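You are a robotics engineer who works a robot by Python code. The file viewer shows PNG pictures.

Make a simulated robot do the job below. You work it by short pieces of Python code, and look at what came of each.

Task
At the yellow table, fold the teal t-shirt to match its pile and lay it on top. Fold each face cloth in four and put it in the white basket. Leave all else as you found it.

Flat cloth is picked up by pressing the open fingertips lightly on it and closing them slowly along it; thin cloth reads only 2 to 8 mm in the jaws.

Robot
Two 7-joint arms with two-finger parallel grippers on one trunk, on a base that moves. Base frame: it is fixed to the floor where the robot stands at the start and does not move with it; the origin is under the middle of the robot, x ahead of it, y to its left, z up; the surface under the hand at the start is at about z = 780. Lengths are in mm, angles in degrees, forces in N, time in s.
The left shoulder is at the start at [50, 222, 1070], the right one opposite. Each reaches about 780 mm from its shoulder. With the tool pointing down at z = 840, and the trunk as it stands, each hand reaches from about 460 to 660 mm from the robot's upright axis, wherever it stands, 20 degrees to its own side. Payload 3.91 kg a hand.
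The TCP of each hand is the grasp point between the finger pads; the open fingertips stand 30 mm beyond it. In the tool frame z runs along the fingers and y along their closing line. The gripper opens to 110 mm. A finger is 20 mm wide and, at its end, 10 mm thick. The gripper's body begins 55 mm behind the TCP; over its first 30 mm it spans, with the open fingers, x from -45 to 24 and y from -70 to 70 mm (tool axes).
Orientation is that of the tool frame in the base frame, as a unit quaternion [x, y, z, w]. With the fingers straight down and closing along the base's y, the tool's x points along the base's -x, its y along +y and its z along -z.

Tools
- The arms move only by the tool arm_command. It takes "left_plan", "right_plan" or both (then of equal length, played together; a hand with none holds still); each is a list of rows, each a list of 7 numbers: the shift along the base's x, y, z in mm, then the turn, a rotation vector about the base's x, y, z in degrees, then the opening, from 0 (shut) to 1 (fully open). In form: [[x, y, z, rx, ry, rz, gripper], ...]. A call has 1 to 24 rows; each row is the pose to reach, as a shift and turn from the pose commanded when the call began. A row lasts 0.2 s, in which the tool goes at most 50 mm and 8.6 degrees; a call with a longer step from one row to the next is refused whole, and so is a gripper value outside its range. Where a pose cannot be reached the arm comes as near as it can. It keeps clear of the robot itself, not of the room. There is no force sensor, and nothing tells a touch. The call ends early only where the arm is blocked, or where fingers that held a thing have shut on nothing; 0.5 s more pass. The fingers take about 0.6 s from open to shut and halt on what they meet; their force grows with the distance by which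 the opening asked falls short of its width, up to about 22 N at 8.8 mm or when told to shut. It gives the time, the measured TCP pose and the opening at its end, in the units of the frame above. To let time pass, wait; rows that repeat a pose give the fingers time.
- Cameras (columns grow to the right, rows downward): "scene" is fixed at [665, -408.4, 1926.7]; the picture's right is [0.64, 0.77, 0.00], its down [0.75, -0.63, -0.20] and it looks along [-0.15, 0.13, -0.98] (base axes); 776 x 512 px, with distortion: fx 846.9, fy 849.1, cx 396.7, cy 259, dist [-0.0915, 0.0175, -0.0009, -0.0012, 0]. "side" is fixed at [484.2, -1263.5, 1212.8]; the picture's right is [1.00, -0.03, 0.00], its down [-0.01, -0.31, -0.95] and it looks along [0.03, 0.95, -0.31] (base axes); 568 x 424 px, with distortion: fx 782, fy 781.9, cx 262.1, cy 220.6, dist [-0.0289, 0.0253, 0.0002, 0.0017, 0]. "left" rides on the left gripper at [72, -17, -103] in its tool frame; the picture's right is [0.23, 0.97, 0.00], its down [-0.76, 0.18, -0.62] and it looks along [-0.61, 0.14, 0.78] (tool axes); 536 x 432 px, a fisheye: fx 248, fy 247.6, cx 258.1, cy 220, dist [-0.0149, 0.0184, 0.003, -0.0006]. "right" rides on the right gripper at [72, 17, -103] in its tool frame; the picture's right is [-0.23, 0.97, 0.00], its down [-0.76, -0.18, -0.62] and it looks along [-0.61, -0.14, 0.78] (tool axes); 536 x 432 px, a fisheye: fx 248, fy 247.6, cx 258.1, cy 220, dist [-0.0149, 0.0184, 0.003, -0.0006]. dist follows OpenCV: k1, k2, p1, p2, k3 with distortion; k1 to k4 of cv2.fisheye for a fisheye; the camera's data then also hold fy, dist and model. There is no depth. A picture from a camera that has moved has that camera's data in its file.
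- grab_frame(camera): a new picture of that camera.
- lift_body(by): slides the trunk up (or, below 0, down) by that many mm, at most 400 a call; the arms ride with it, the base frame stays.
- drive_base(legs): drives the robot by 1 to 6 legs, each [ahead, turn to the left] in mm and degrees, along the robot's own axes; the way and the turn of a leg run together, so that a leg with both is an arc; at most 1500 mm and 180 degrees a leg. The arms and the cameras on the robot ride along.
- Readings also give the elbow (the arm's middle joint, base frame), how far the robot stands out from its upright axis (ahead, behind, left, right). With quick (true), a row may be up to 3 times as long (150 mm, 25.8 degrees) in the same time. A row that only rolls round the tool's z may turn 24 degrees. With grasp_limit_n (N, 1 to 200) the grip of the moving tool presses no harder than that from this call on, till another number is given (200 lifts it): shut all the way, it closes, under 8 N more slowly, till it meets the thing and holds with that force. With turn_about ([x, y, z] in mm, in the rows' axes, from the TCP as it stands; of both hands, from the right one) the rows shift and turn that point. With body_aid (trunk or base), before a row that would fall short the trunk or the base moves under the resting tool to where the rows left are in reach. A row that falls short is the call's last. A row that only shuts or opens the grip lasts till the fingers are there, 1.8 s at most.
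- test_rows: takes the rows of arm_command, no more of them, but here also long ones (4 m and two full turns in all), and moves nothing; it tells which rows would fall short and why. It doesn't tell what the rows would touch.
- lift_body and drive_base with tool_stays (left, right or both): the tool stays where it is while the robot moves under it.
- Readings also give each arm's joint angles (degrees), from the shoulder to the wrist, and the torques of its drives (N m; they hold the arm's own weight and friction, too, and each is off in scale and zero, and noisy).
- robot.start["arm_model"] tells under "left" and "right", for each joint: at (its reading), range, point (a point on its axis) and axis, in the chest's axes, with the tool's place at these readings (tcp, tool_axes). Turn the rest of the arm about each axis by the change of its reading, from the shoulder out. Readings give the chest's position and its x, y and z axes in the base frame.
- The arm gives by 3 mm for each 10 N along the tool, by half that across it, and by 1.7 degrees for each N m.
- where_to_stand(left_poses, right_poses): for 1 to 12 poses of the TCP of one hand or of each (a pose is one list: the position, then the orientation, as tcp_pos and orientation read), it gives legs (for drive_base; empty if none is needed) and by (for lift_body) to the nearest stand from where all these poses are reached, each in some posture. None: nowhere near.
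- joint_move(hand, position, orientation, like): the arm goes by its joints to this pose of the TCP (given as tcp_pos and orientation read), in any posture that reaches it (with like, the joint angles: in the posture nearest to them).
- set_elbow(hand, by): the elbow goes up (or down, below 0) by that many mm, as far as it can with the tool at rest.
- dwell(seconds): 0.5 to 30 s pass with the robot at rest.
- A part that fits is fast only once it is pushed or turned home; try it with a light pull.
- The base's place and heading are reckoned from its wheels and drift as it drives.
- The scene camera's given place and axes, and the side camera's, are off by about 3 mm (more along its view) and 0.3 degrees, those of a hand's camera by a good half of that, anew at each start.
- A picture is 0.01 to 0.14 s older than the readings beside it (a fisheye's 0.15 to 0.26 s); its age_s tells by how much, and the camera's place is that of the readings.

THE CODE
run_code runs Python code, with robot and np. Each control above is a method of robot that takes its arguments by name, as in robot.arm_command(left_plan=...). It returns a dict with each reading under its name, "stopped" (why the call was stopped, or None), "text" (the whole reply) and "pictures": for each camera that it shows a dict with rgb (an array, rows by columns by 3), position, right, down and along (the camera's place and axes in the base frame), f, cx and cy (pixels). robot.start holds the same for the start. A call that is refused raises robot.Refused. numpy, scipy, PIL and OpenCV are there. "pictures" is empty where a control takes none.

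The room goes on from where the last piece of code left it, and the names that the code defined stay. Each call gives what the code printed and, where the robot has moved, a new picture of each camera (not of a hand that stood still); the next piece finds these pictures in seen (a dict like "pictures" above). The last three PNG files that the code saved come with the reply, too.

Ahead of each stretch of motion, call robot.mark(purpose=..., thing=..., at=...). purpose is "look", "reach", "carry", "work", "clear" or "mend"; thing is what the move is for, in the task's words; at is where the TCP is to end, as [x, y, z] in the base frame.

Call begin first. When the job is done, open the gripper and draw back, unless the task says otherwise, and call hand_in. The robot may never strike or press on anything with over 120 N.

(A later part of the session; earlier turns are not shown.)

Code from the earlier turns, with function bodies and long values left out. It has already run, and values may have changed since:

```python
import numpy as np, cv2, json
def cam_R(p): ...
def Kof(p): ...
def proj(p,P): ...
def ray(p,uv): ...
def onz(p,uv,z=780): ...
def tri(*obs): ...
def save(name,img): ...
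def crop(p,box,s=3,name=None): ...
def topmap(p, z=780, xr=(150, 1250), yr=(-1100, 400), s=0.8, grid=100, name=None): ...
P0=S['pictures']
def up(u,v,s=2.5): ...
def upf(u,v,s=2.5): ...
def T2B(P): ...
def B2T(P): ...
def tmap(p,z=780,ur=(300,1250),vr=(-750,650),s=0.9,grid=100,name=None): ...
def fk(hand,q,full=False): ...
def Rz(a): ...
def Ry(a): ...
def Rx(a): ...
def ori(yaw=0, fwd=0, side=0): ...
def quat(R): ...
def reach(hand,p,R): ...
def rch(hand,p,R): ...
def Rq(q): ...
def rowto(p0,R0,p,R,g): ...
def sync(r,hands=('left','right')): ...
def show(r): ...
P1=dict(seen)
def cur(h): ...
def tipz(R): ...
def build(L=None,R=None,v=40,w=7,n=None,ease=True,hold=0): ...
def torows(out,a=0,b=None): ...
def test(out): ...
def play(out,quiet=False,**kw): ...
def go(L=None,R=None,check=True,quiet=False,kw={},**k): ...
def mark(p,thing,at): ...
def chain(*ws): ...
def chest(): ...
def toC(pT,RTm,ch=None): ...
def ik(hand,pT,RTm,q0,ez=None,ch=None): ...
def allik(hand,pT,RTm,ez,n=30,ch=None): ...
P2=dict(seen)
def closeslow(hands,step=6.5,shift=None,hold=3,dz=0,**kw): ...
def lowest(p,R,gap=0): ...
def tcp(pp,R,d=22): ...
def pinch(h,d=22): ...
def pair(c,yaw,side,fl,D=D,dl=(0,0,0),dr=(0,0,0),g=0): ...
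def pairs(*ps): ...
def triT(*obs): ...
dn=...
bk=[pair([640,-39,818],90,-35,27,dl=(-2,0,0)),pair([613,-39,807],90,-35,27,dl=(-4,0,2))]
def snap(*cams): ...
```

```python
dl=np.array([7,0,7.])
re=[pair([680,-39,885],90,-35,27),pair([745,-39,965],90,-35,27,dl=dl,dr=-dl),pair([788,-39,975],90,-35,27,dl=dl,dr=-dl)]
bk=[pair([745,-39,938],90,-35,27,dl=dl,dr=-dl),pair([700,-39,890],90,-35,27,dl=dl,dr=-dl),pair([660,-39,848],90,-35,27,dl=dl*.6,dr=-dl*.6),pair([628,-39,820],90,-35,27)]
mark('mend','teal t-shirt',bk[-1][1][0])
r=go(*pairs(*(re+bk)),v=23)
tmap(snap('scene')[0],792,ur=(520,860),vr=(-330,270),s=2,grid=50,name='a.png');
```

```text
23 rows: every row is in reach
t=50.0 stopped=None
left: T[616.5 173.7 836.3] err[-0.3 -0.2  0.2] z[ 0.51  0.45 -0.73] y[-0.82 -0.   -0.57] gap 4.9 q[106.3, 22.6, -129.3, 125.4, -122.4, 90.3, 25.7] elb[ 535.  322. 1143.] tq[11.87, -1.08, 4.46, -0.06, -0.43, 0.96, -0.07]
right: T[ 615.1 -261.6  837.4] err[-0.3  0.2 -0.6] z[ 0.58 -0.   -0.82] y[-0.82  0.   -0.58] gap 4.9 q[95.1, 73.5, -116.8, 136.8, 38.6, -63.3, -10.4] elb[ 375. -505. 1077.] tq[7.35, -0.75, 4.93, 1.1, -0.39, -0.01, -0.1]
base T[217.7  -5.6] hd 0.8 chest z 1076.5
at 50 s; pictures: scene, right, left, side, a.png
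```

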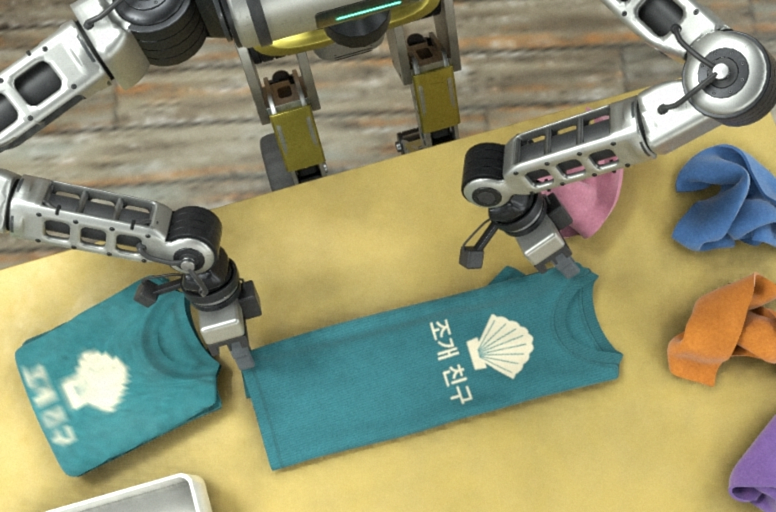

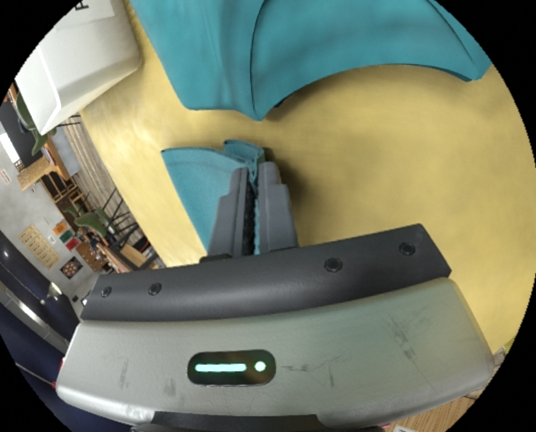

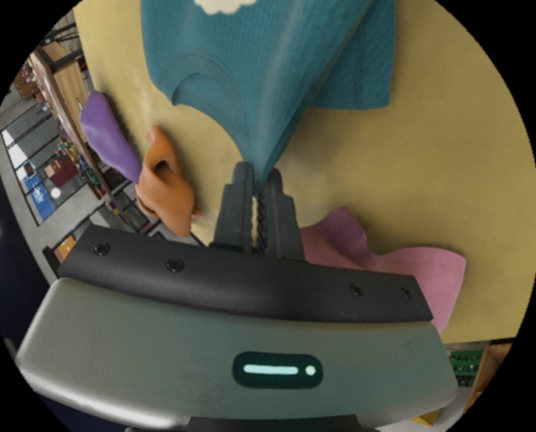

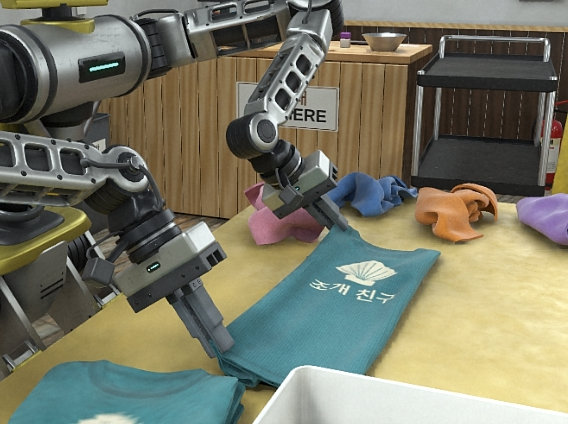

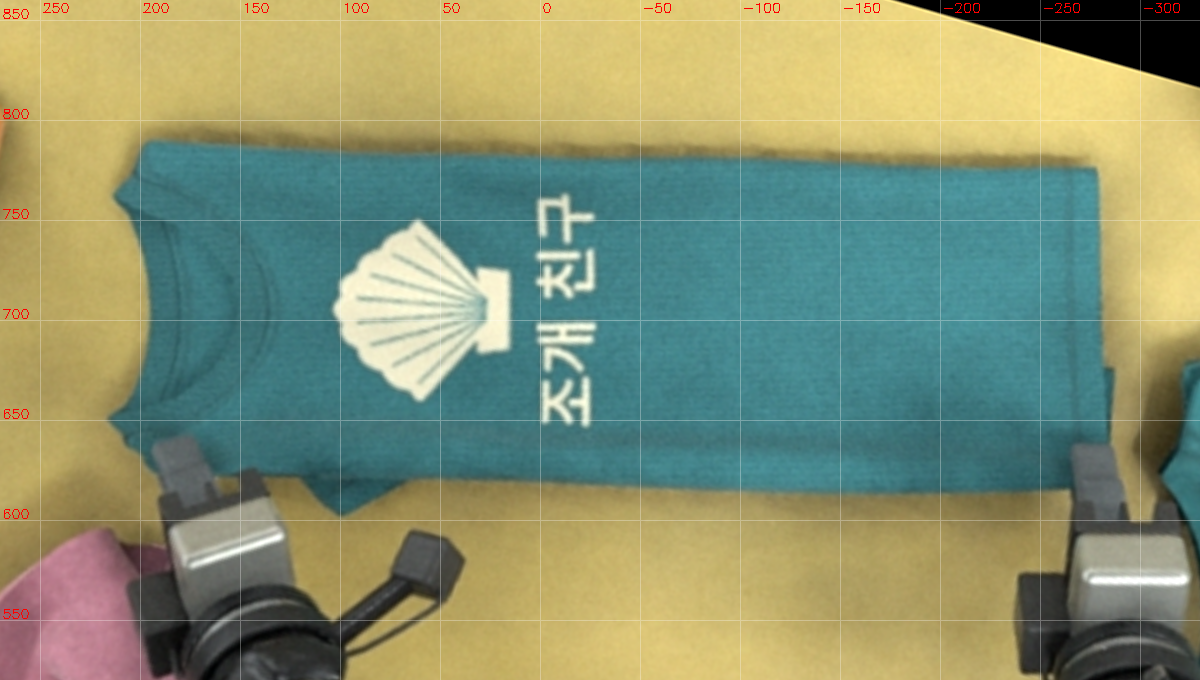

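```python
dl=np.array([3,0,3.])
re=[pair([700,-39,905],90,-35,27),pair([770,-39,995],90,-35,27,dl=dl,dr=-dl),pair([812,-39,1002],90,-35,27,dl=dl,dr=-dl)]
bk=[pair([768,-39,968],90,-35,27,dl=dl,dr=-dl),pair([715,-39,912],90,-35,27,dl=dl,dr=-dl),pair([668,-39,858],90,-35,27,dl=dl*.6,dr=-dl*.6),pair([630,-39,820],90,-35,27)]
mark('mend','teal t-shirt',bk[-1][1][0])
r=go(*pairs(*(re+bk)),v=25)
tmap(snap('scene')[0],792,ur=(520,860),vr=(-330,270),s=2,grid=50,name='a.png');
```

```text
23 rows: every row is in reach
t=55.1 stopped=None
left: T[618.5 173.6 836.2] err[-0.3 -0.2  0.1] z[ 0.51  0.45 -0.73] y[-0.82 -0.   -0.57] gap 4.9 q[106.2, 22.9, -128.9, 125.1, -122.4, 90.4, 25.1] elb[ 535.  323. 1142.] tq[11.8, 0.1, 4.52, -0.03, -0.39, 0.98, -0.1]
right: T[ 616.8 -261.2  837.8] err[-0.6  0.7 -0.2] z[ 0.58 -0.   -0.82] y[-0.82  0.   -0.58] gap 4.9 q[95.6, 73.2, -116.8, 136.6, 39.1, -63.3, -10.6] elb[ 376. -504. 1076.] tq[7.56, -0.4, 4.77, 0.81, -0.38, 0.1, -0.15]
base T[217.7  -5.6] hd 0.8 chest z 1075.2
at 55 s; pictures: scene, side, a.png
```

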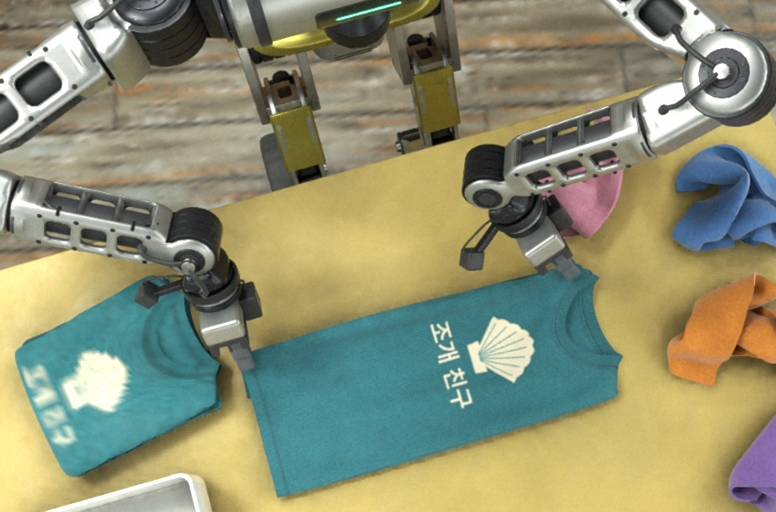

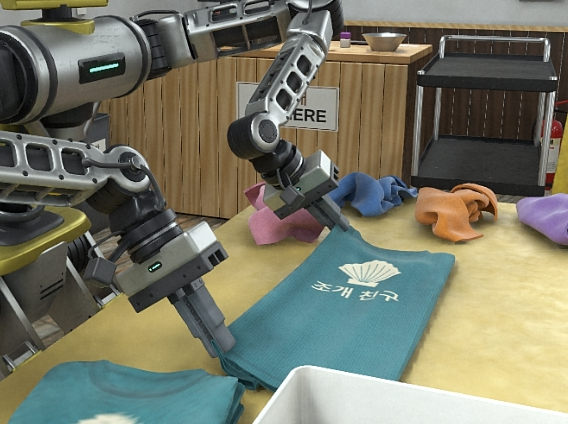

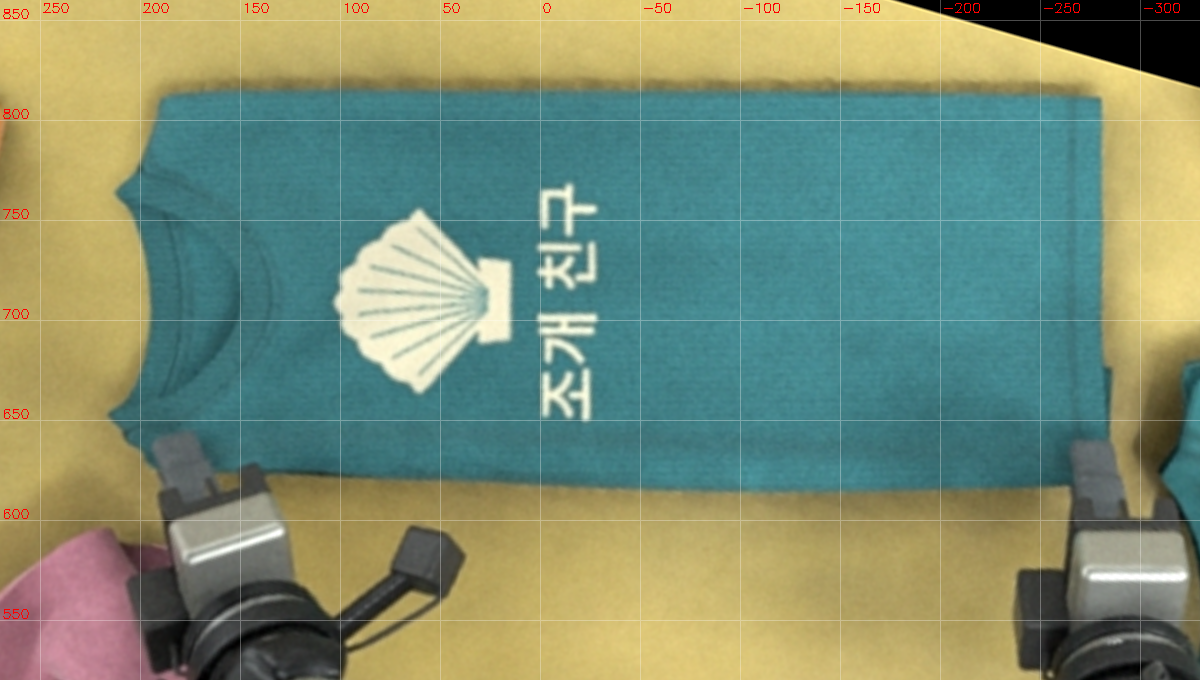

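```python
p1=pair([621,-39,807],90,-35,27,dl=(2,0,2))
mark('work','teal t-shirt',p1[1][0])
r=go(*pairs(p1),v=10,quiet=True)
mark('clear','teal t-shirt',[570,-262,880])
p2=pair([622,-39,808],90,-35,27,dl=(2,0,2),g=22)
r=go(*pairs(p2),n=1,quiet=True)
p3=pair([598,-39,838],90,-35,27,dl=(2,-12,2),g=22); p4=pair([580,-39,880],90,-25,20,dl=(10,-30,10),g=40)
r=go(*pairs(p3,p4),v=18)
tmap(snap('scene')[0],792,ur=(520,860),vr=(-330,270),s=2,grid=50,name='a.png');
```

```text
4 rows: every row is in reach
1 rows: every row is in reach
7 rows: right hand would fall short: row 4, 5 (row 4: joint 4 at its end (1 is at the shoulder); short by 15.0 mm and 1.0 degrees; another posture of the arm reaches the last pose; with body_aid the robot looks for a place from which the rows are in reach)
Traceback (most recent call last):
  File "code28", line 9, in <module>
    r=go(*pairs(p3,p4),v=18)
  File "code11", line 63, in go
    if check and not test(out): raise RuntimeError('not in reach')
                                ^^^^^^^^^^^^^^^^^^^^^^^^^^^^^^^^^^
RuntimeError: not in reach
at 57 s; pictures: scene, right, left, side
```

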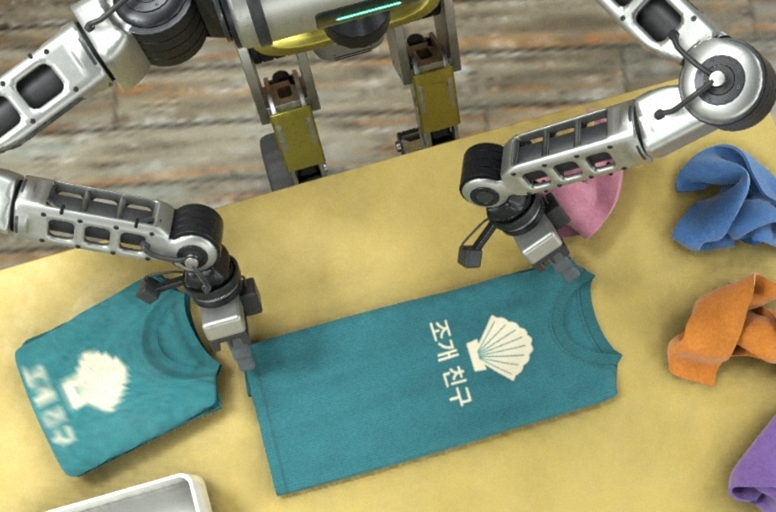

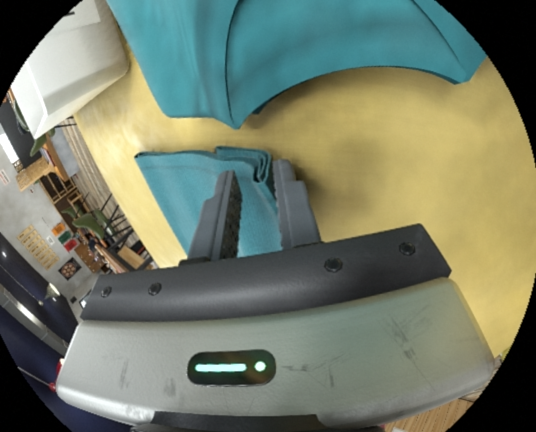

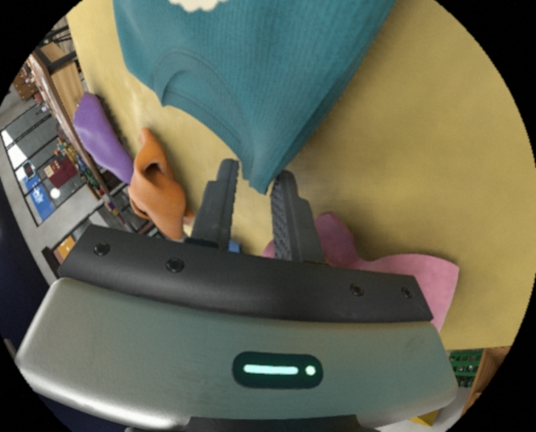

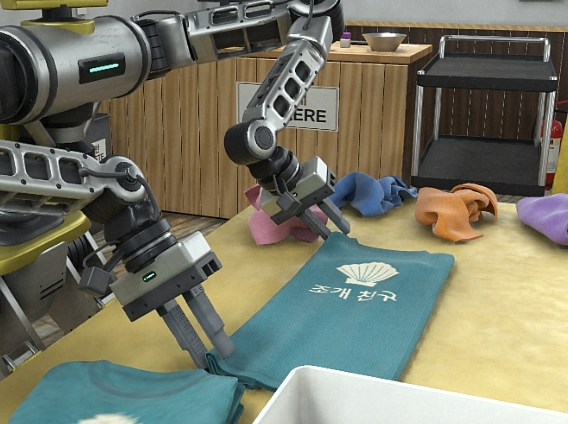

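```python
def orf(yaw=0,fwd=0,side=0): return ori(yaw,fwd,side)@Rz(180)
p3=pair([606,-39,836],90,-28,27,dl=(2,-10,2),g=22); p4=pair([606,-39,868],90,-15,20,dl=(10,-30,10),g=30)
RL=orf(0,17,0); RR=ori(0,8,0)
Ls=[p3[0],p4[0],([720,60,900],ori(135,0,-10),50),([786,-34,870],RL,58)]
Rs=[p3[1],p4[1],([615,-150,895],ori(45,3,-3),50),([626,-34,870],RR,58)]
o=build(Ls,Rs,v=35); test(o)
mark('clear','teal t-shirt',[626,-34,870])
r=play(o)
tmap(snap('scene')[0],792,ur=(520,860),vr=(-330,270),s=2,grid=50,name='a.png');
tmap(P0['right'],0,ur=(-600,700),vr=(-1300,300),s=0.6,grid=100,name='b.png');
tmap(P1['right'],0,ur=(-600,700),vr=(-1300,300),s=0.6,grid=100,name='c.png');
```

```text
19 rows: every row is in reach
t=64.5 stopped=None
left: T[786.2 -34.5 870.4] err[ 0.2 -0.5  0.4] z[ 0.3  -0.   -0.96] y[ 0. -1.  0.] gap 57.1 q[97.4, -2.3, -109.3, 58.2, -88.3, 68.6, 61.3] elb[ 559.  191. 1108.] tq[16.32, 0.27, 5.79, -1.36, -0.24, 0.22, -0.17]
right: T[625.6 -33.5 869.7] err[-0.4  0.5 -0.3] z[ 0.14 -0.   -0.99] y[-0.  1. -0.] gap 56.3 q[102.1, 20.4, -106.9, 106.4, 89.4, -74.3, 86.1] elb[ 551. -308. 1130.] tq[11.93, 0.84, 5.6, -1.26, -0.17, 0.17, -0.11]
base T[217.7  -5.6] hd 0.8 chest z 1076.2
at 65 s; pictures: scene, right, left, side, a.png, b.png, c.png
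```

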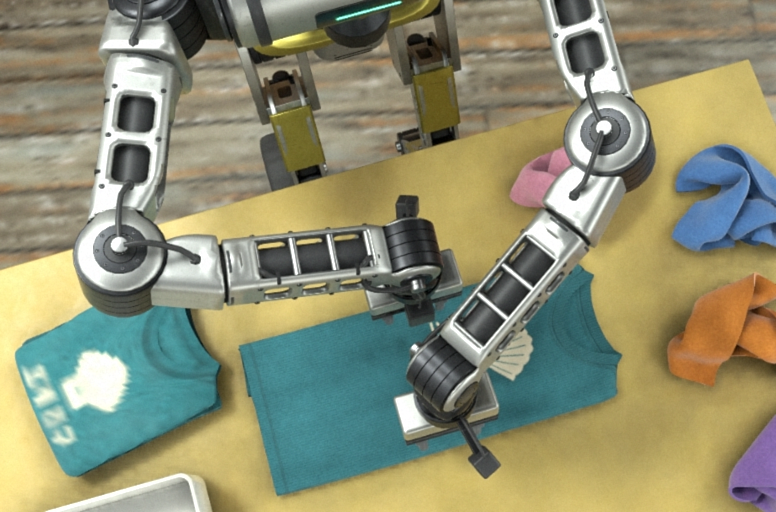

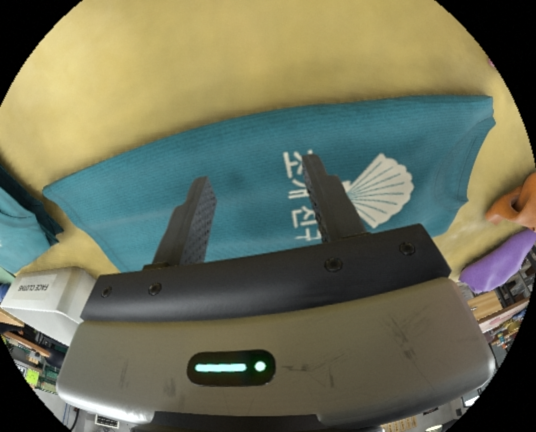

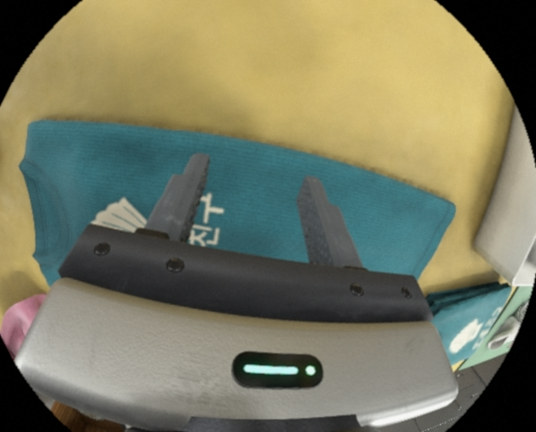

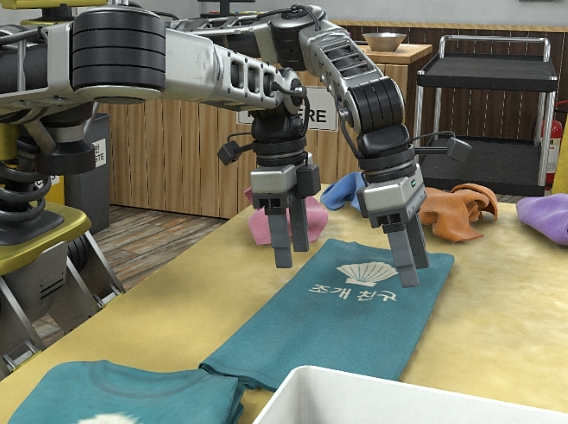

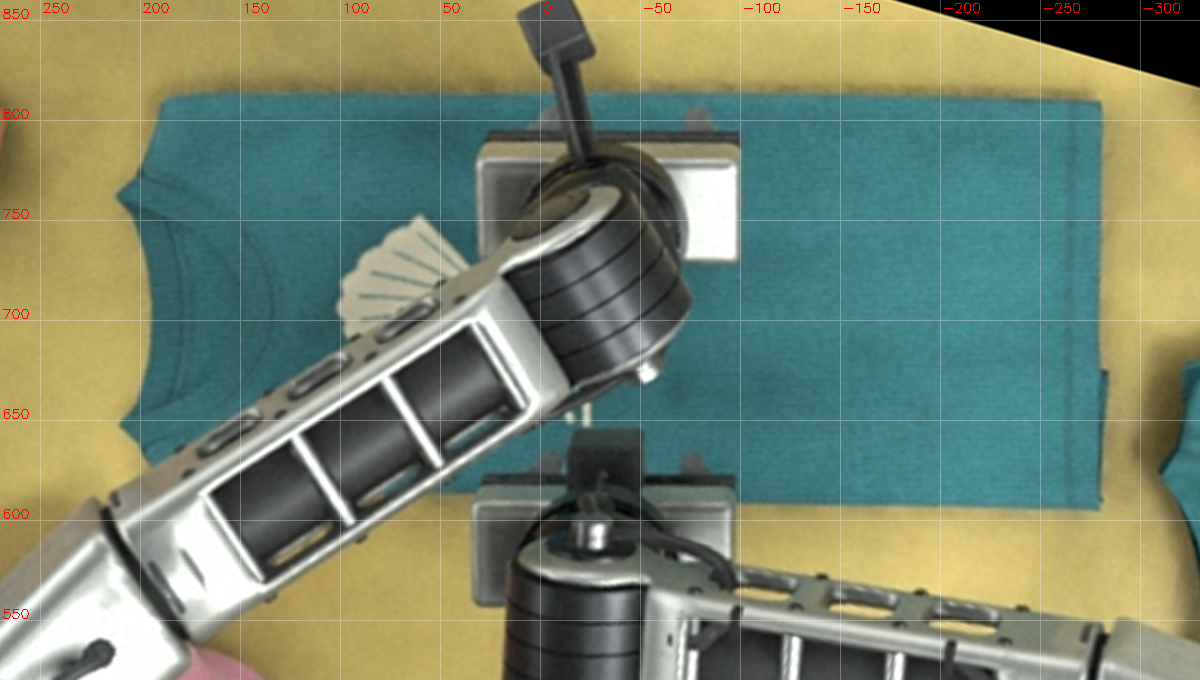

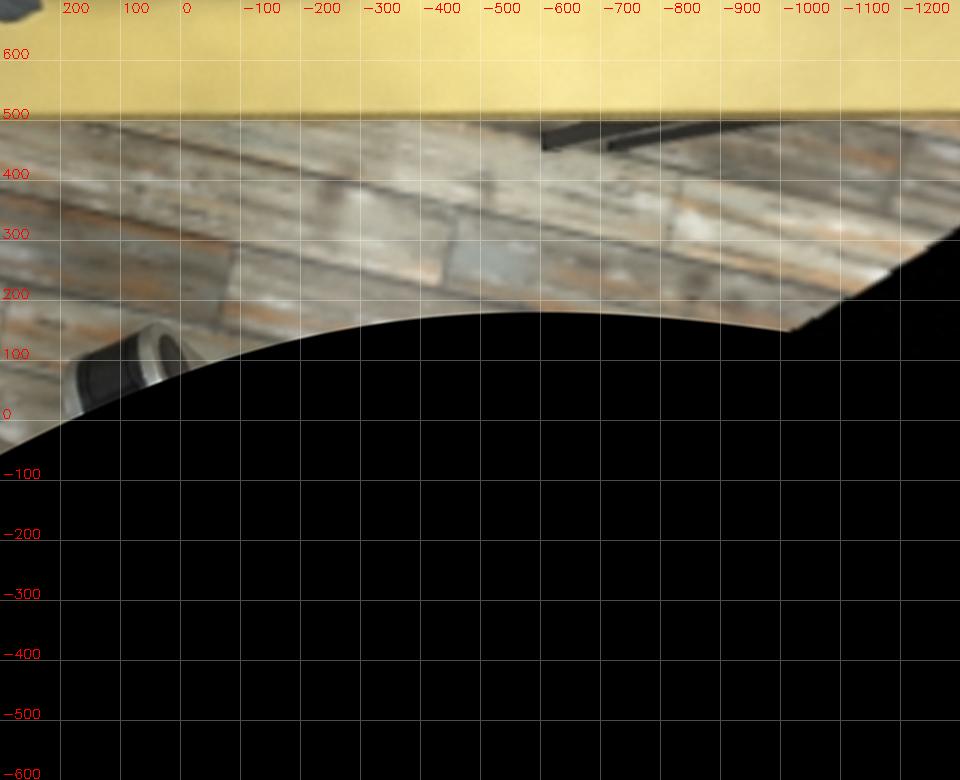

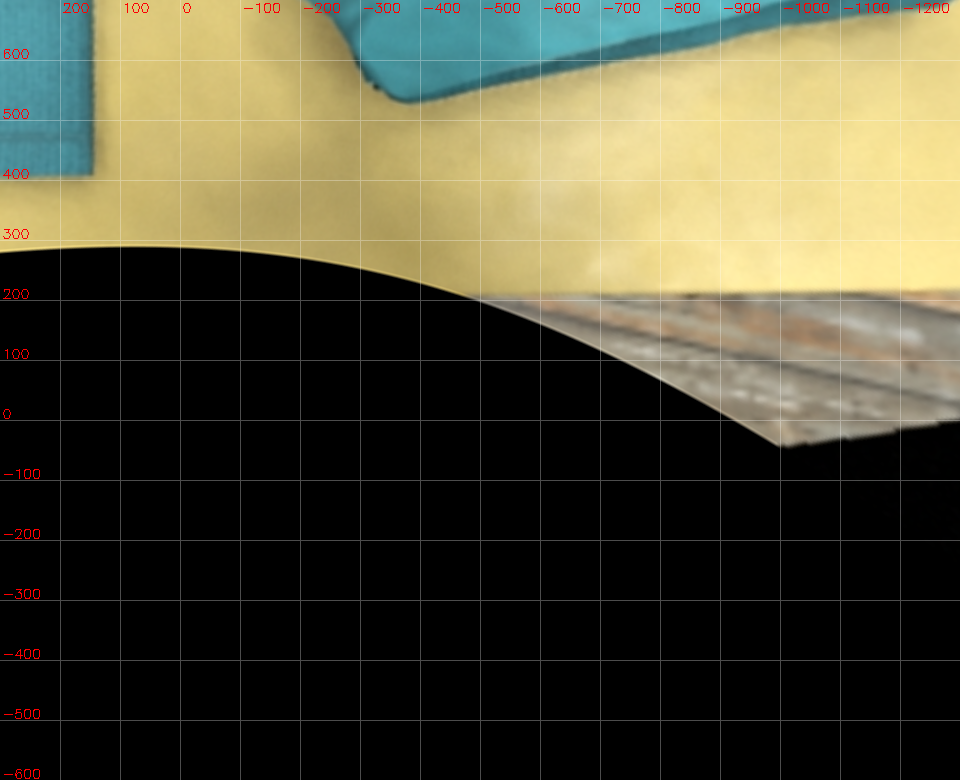

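```python
pl,pr,ps=snap('left','right','scene')
print(cur('left')[0],cur('right')[0])
tmap(pr,792,ur=(570,760),vr=(-320,260),s=2,grid=50,name='a.png');
tmap(pl,792,ur=(660,860),vr=(-320,260),s=2,grid=50,name='b.png');
a=tmap(P0['scene'],0,ur=(-600,700),vr=(-1300,500),s=0.45,grid=200)
b=tmap(P2['right'],0,ur=(-600,700),vr=(-1300,500),s=0.45,grid=200)
save('c.png',np.vstack([a,b]))
```

```text
[786. -34. 870.] [626. -34. 870.]
at 65 s; pictures: a.png, b.png, c.png
```

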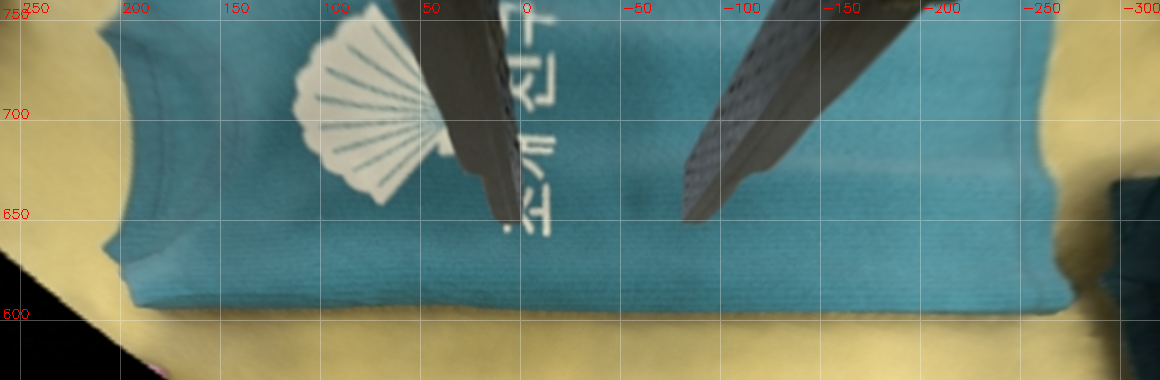

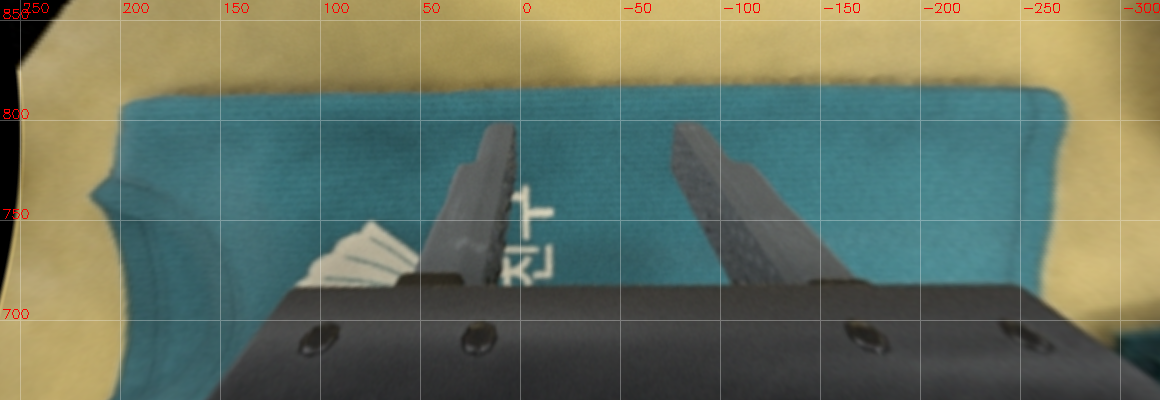

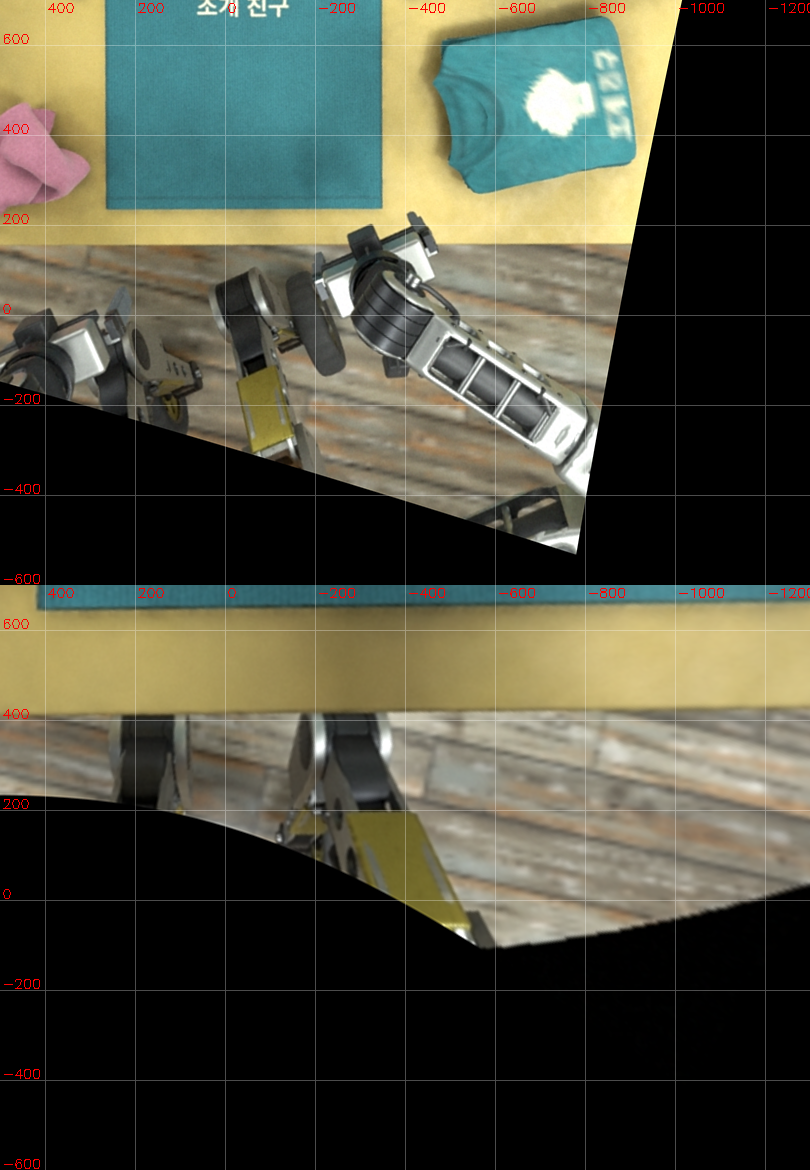

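```python
zl=783.5+tipz(RL); zr=783.5+tipz(RR)
mark('reach','teal t-shirt',[620,-31,zr])
r=go(L=[([788,-31,zl+14],RL,58),([788,-31,zl],RL,58)],R=[([620,-31,zr+14],RR,58),([620,-31,zr],RR,58)],v=13)
mark('work','teal t-shirt',[620,-31,1090])
r=closeslow(['left','right'],hold=0)
print(pinch('left'),pinch('right'))
r=go(L=[([788,-31,zl+70],RL,0)],R=[([620,-31,zr+70],RR,0)],v=20)
```

```text
6 rows: every row is in reach
t=66.0 stopped=None
left: T[788.3 -31.  817. ] err[0.3 0.  1.9] z[ 0.3  -0.   -0.95] y[-0. -1.  0.] gap 57.1 q[91.7, -3.2, -112.0, 55.7, -91.5, 63.9, 61.5] elb[ 560.  187. 1078.] tq[14.21, -0.74, 4.16, -1.04, -0.17, 0.2, -0.16]
right: T[619.9 -30.5 815.9] err[-0.1  0.5  1.3] z[ 0.14 -0.   -0.99] y[-0.01  1.   -0.  ] gap 56.3 q[96.0, 18.8, -110.6, 105.6, 82.1, -70.3, 89.0] elb[ 558. -300. 1100.] tq[11.6, -0.17, 4.67, -0.17, 0.04, 0.08, -0.05]
base T[217.7  -5.6] hd 0.8 chest z 1076.4
t=74.0 stopped=None
left: T[788.4 -31.8 816.9] err[ 0.4 -0.8  1.8] z[ 0.29  0.   -0.96] y[-0. -1. -0.] gap 7.0 q[91.6, -3.7, -111.9, 55.0, -91.3, 64.3, 61.2] elb[ 560.  185. 1077.] tq[14.25, -0.47, 4.22, -0.92, -0.04, 0.18, -0.16]
right: T[620.2 -30.5 815.9] err[0.2 0.5 1.3] z[ 0.14  0.   -0.99] y[-0.01  1.    0.  ] gap 7.8 q[95.9, 18.9, -110.4, 105.6, 82.3, -70.2, 88.7] elb[ 557. -302. 1099.] tq[11.35, 0.26, 4.57, 0.07, 0.11, -0.04, -0.1]
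base T[217.7  -5.6] hd 0.8 chest z 1076.2
[794.4321775  -31.         794.07415509] [623.06180822 -31.         792.81387556]
5 rows: every row is in reach
t=75.4 stopped=None
left: T[787.7 -31.2 885.7] err[-0.3 -0.2  0.6] z[ 0.29  0.   -0.96] y[ 0. -1. -0.] gap 6.7 q[98.7, -1.9, -108.1, 58.1, -87.7, 70.6, 60.1] elb[ 558.  194. 1115.] tq[17.08, -0.37, 5.7, -1.64, -0.26, 0.21, -0.15]
right: T[620.  -30.9 885. ] err[-0.   0.1  0.4] z[ 0.13  0.   -0.99] y[-0.01  1.   -0.  ] gap 7.8 q[103.4, 20.6, -105.1, 107.4, 91.3, -75.9, 86.3] elb[ 550. -309. 1137.] tq[12.65, 0.66, 5.71, -0.66, -0.03, 0.05, -0.08]
base T[217.7  -5.6] hd 0.8 chest z 1075.7
at 75 s; pictures: scene, right, left, side
```

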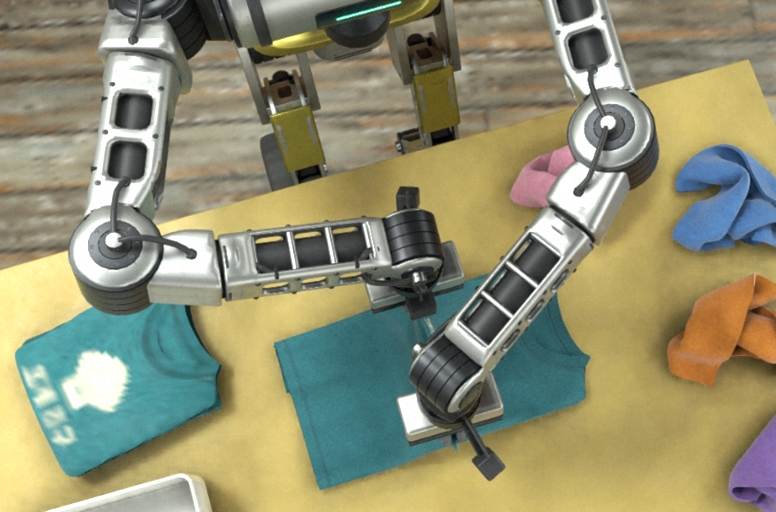

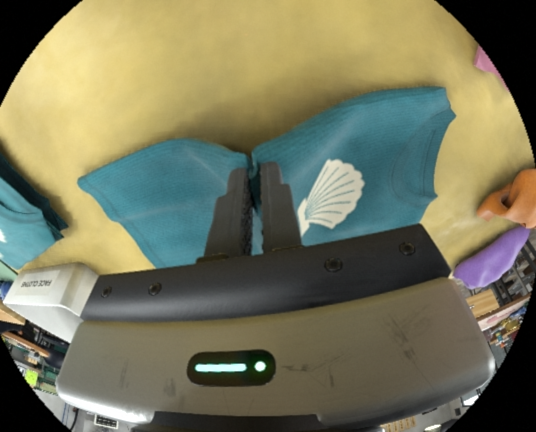

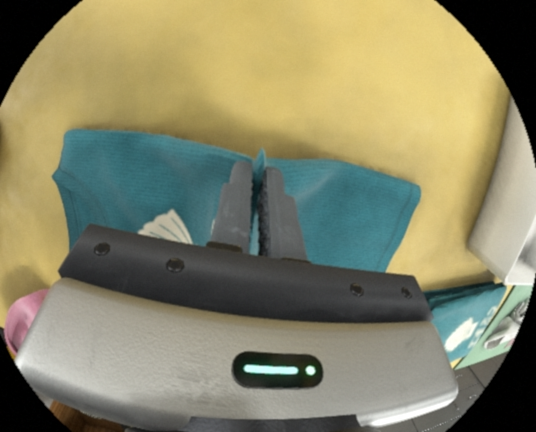

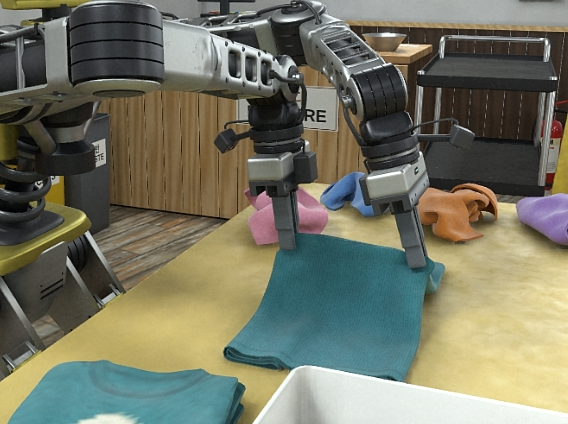

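```python
print('knee L inner disc',tri((P0['scene'],(415.5,57)),(P0['right'],upf(275,1058))))
print('knee R outer disc',tri((P0['scene'],(318.7,133.2)),(P0['right'],upf(505,1072))))
D2=np.linalg.norm(pinch('left')-pinch('right')); print(D2)
def pair2(c,yaw=0,side=0,g=0,D=None,dl=(0,0,0),dr=(0,0,0)):
    D=D or D2; ax=Rz(yaw)@np.array([1.,0,0]); Rl=orf(yaw,17,side); Rr=ori(yaw,8,side); c=np.array(c,float)
    return (tcp(c+ax*D/2+dl,Rl),Rl,g),(tcp(c-ax*D/2+dr,Rr),Rr,g)
ps_=[pair2([705,-31,980]),pair2([670,-25,1085]),pair2([630,-10,1140])]
mark('carry','teal t-shirt',ps_[-1][1][0])
r=go(*pairs(*ps_),v=25)
```

```text
knee L inner disc (array([163.6,  58.5, 450.4]), [array([0.3, 1.2]), array([ 0.5, -0.7])])
knee R outer disc (array([ 154. , -169.8,  430.1]), [array([ 0.1, -0.9]), array([-0.5,  0.6])])
171.37500334828113
14 rows: every row is in reach
t=78.7 stopped=None
left: T[ 709.1  -10.1 1161.3] err[-0.1 -0.1  0.3] z[ 0.29  0.   -0.96] y[-0. -1. -0.] gap 6.7 q[126.0, 3.3, -92.3, 60.7, -72.8, 98.1, 57.4] elb[ 506.  219. 1250.] tq[14.2, 1.73, 5.26, -2.54, -0.26, 0.24, -0.2]
right: T[ 541.5   -9.8 1161.3] err[ 0.2  0.2 -0.5] z[ 0.13  0.   -0.99] y[-0.01  1.   -0.  ] gap 7.8 q[131.6, 16.0, -82.7, 94.4, 124.6, -102.6, 84.9] elb[ 486. -287. 1271.] tq[9.27, 1.17, 4.36, -3.53, -0.08, 0.07, -0.1]
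base T[217.7  -5.6] hd 0.8 chest z 1075.4
at 79 s; pictures: scene, right, left, side
```

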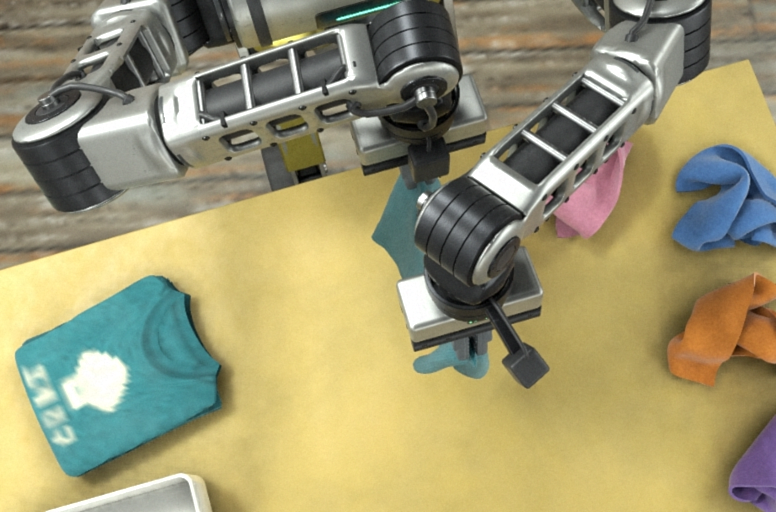

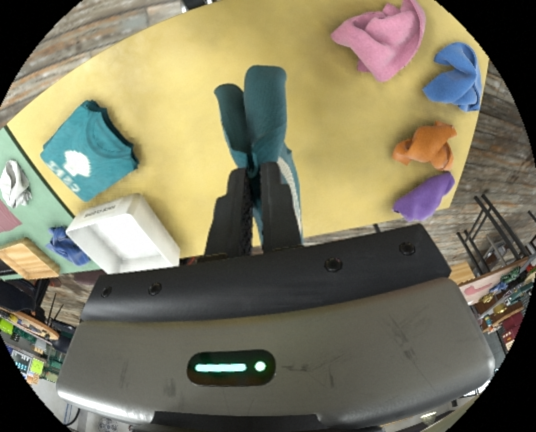

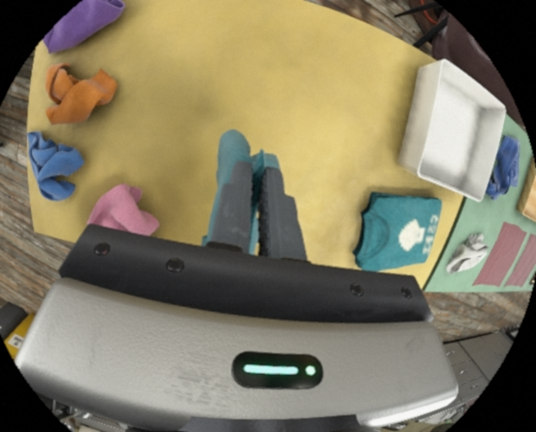

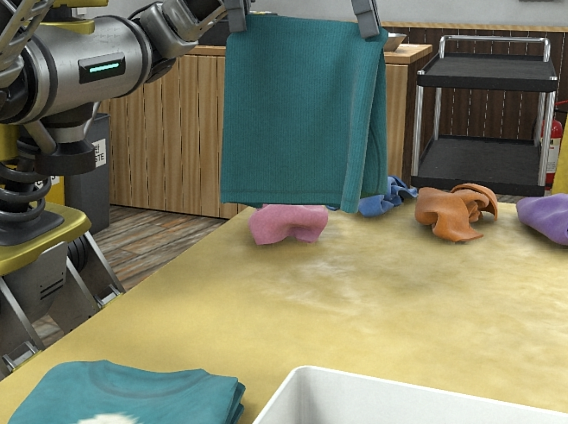

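```python
P4=dict(seen)
crop(P4['side'],(200,0,410,230),4.5,'a.png');
save('b.png',np.hstack([crop(P4['right'],(190,50,330,260),4),crop(P4['left'],(180,100,320,310),4)]))
crop(P4['scene'],(350,150,560,400),4,'c.png');
print(triT((P4['scene'],(373,237)),(P4['side'],(221,201)),(P4['right'],(217,88))))
print(triT((P4['scene'],(415,368)),(P4['side'],(350,211))))
```

```text
(array([535.9, -63.6, 916.5]), [[3.3, -5.4], [2.7, 2.3], [-4.3, 2.5]])
(array([708.8, -65.7, 926.4]), [[-0.2, -0.2], [0.3, -0.0]])
at 79 s; pictures: a.png, b.png, c.png
```

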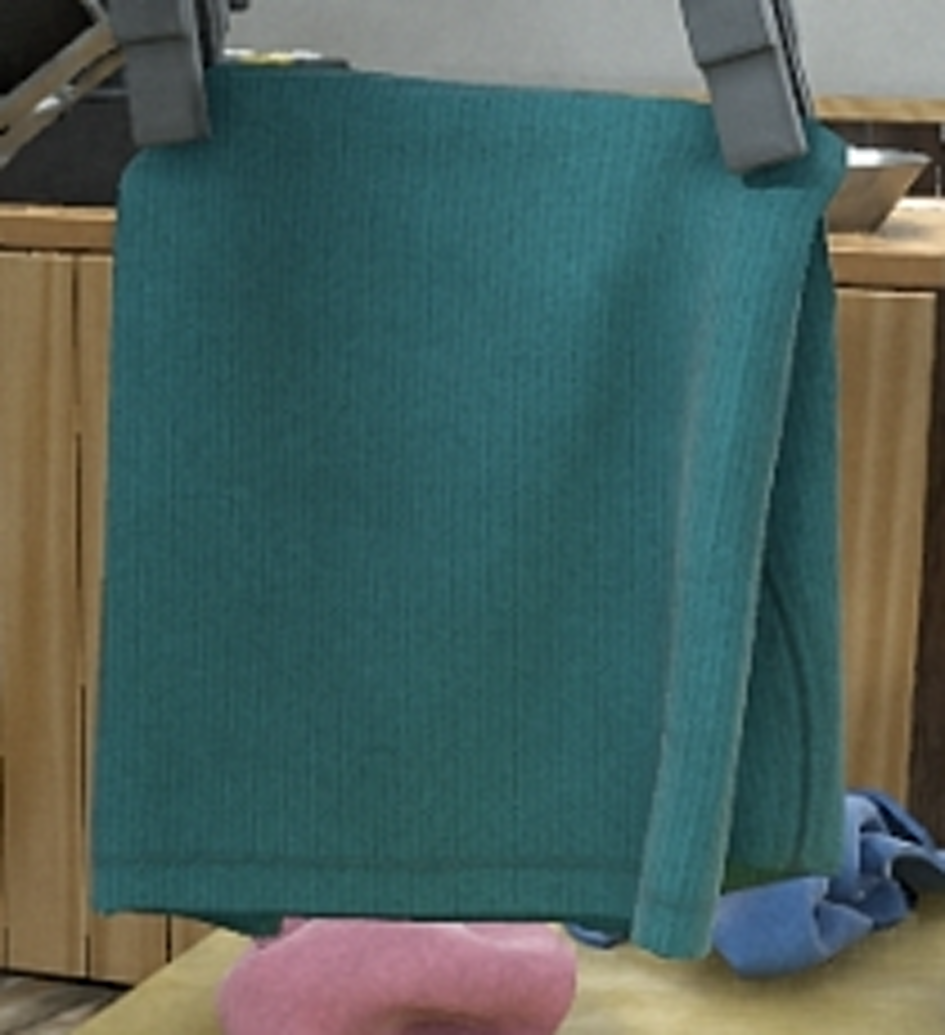

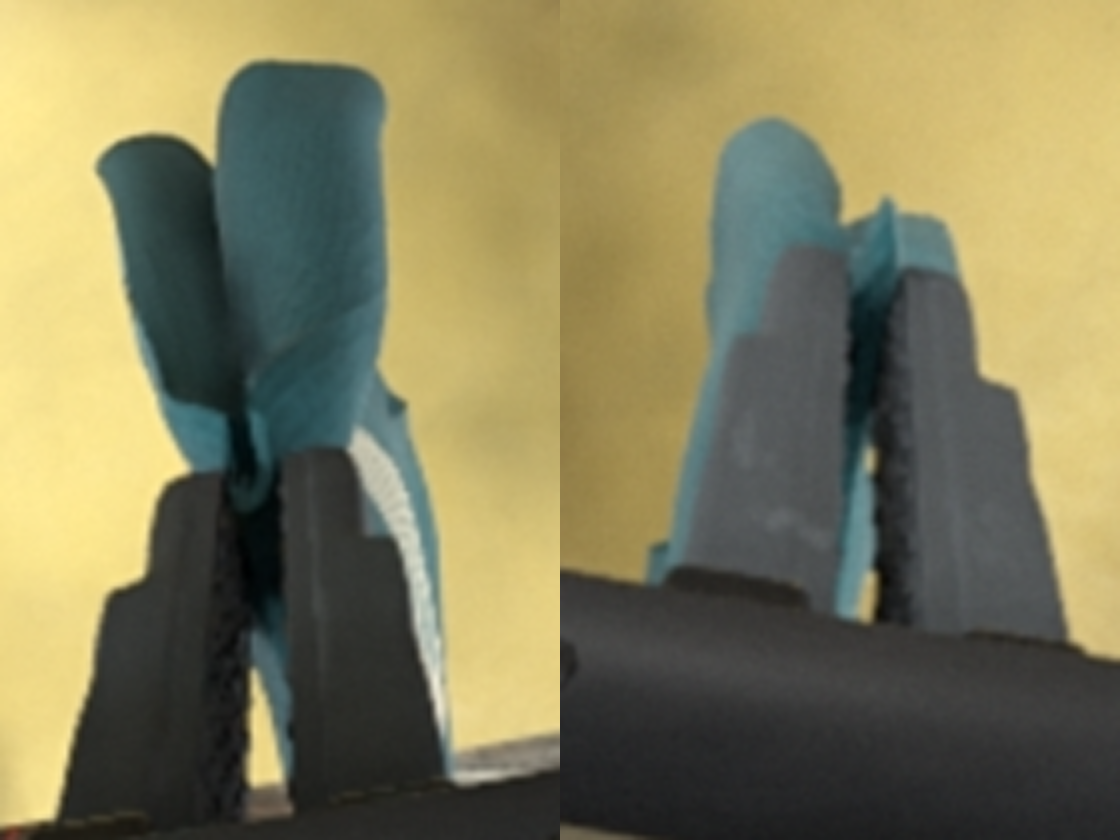

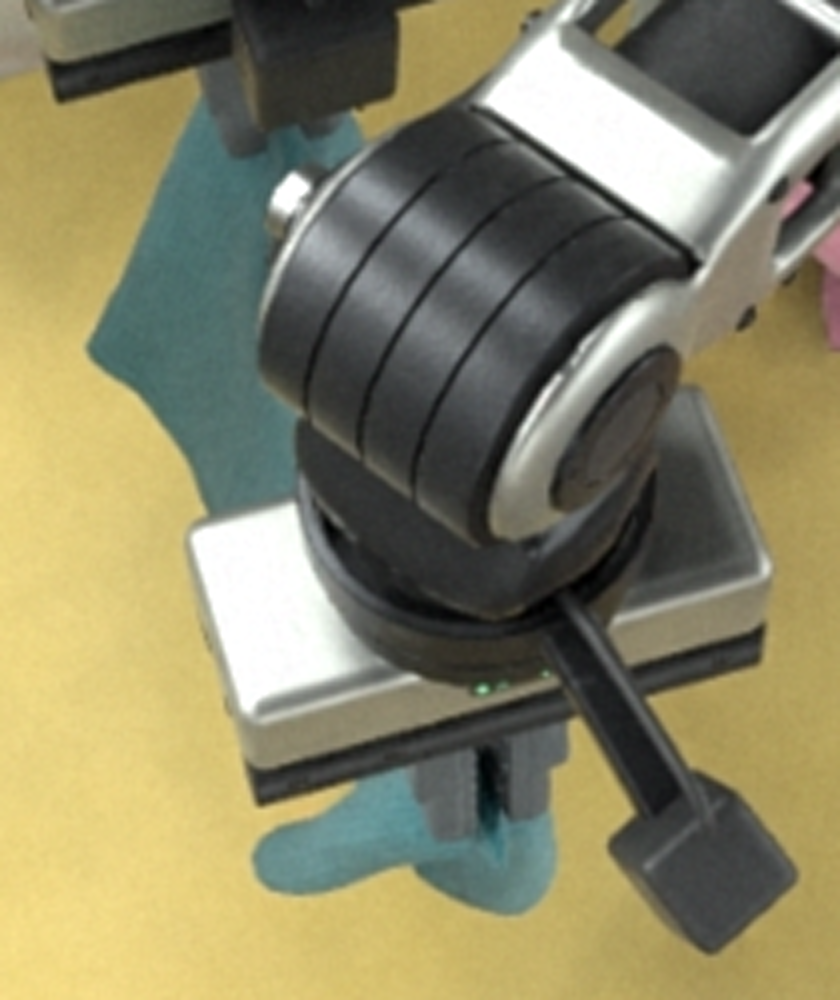

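```python
mark('carry','teal t-shirt',[440,-620,1161])
r=robot.drive_base(legs=[[-100,0],[0,-90.8],[560,0],[0,86]])
sync(r); show(r); print(r['text'][:200])
```

```text
t=90.2 stopped=None
left: T[ 613.2 -602.4 1160.7] err[0. 0. 0.] z[ 0.29 -0.02 -0.96] y[-0.07 -1.    0.  ] gap 6.4 q[125.9, 3.5, -92.2, 61.1, -72.9, 97.8, 57.5] elb[ 427. -358. 1250.] tq[13.44, 2.72, 5.06, -2.19, -0.34, 0.06, -0.18]
right: T[ 445.9 -588.9 1161.1] err[0. 0. 0.] z[ 0.14 -0.01 -0.99] y[ 0.07  1.   -0.  ] gap 7.0 q[131.6, 15.9, -82.6, 94.4, 124.4, -102.6, 85.0] elb[ 371. -860. 1271.] tq[9.35, 2.17, 4.35, -3.48, -0.04, 0.09, -0.11]
base T[ 121.  -558.4] hd -3.3 chest z 1075.4
clock: 90.2
left_tcp_pos: [319.5, -798.0, 1160.7]
left_orientation: [0.96, -0.239, 0.144, 0.036]
left_finger_gap: 6.4
left_joint angles: [125.9, 3.5, -92.2, 61.1, -72.9, 97.8, 57.5]
left_joint torques
at 90 s; pictures: scene, right, left, side
```

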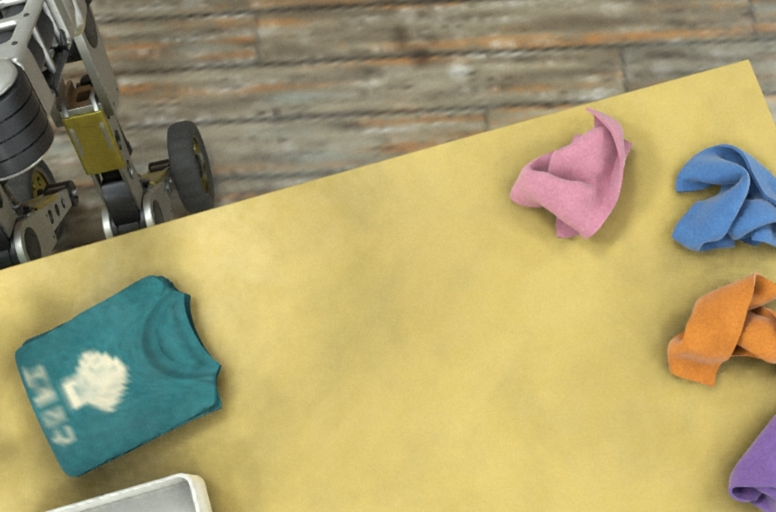

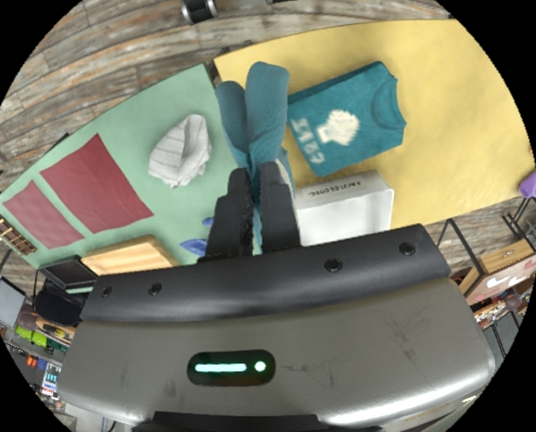

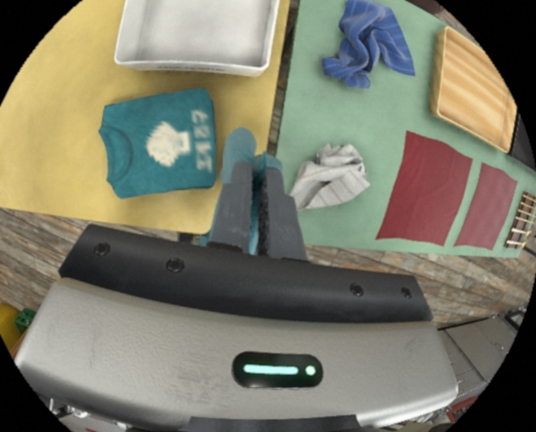

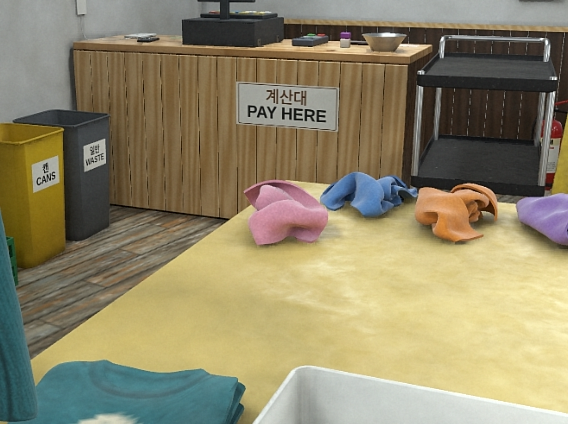

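```python
P5=dict(seen)
kw=dict(ur=(440,800),vr=(-660,-260),s=1.6,grid=50)
a=tmap(P5['left'],822,**kw); b=tmap(P5['right'],822,**kw); c=tmap(P5['scene'],822,**kw)
save('a.png',np.hstack([a,b])); save('b.png',c)
save('c.png',np.hstack([crop(P5['left'],(80,70,240,220),4),crop(P5['right'],(270,45,430,195),4)]))
```

```text
at 90 s; pictures: a.png, b.png, c.png
```

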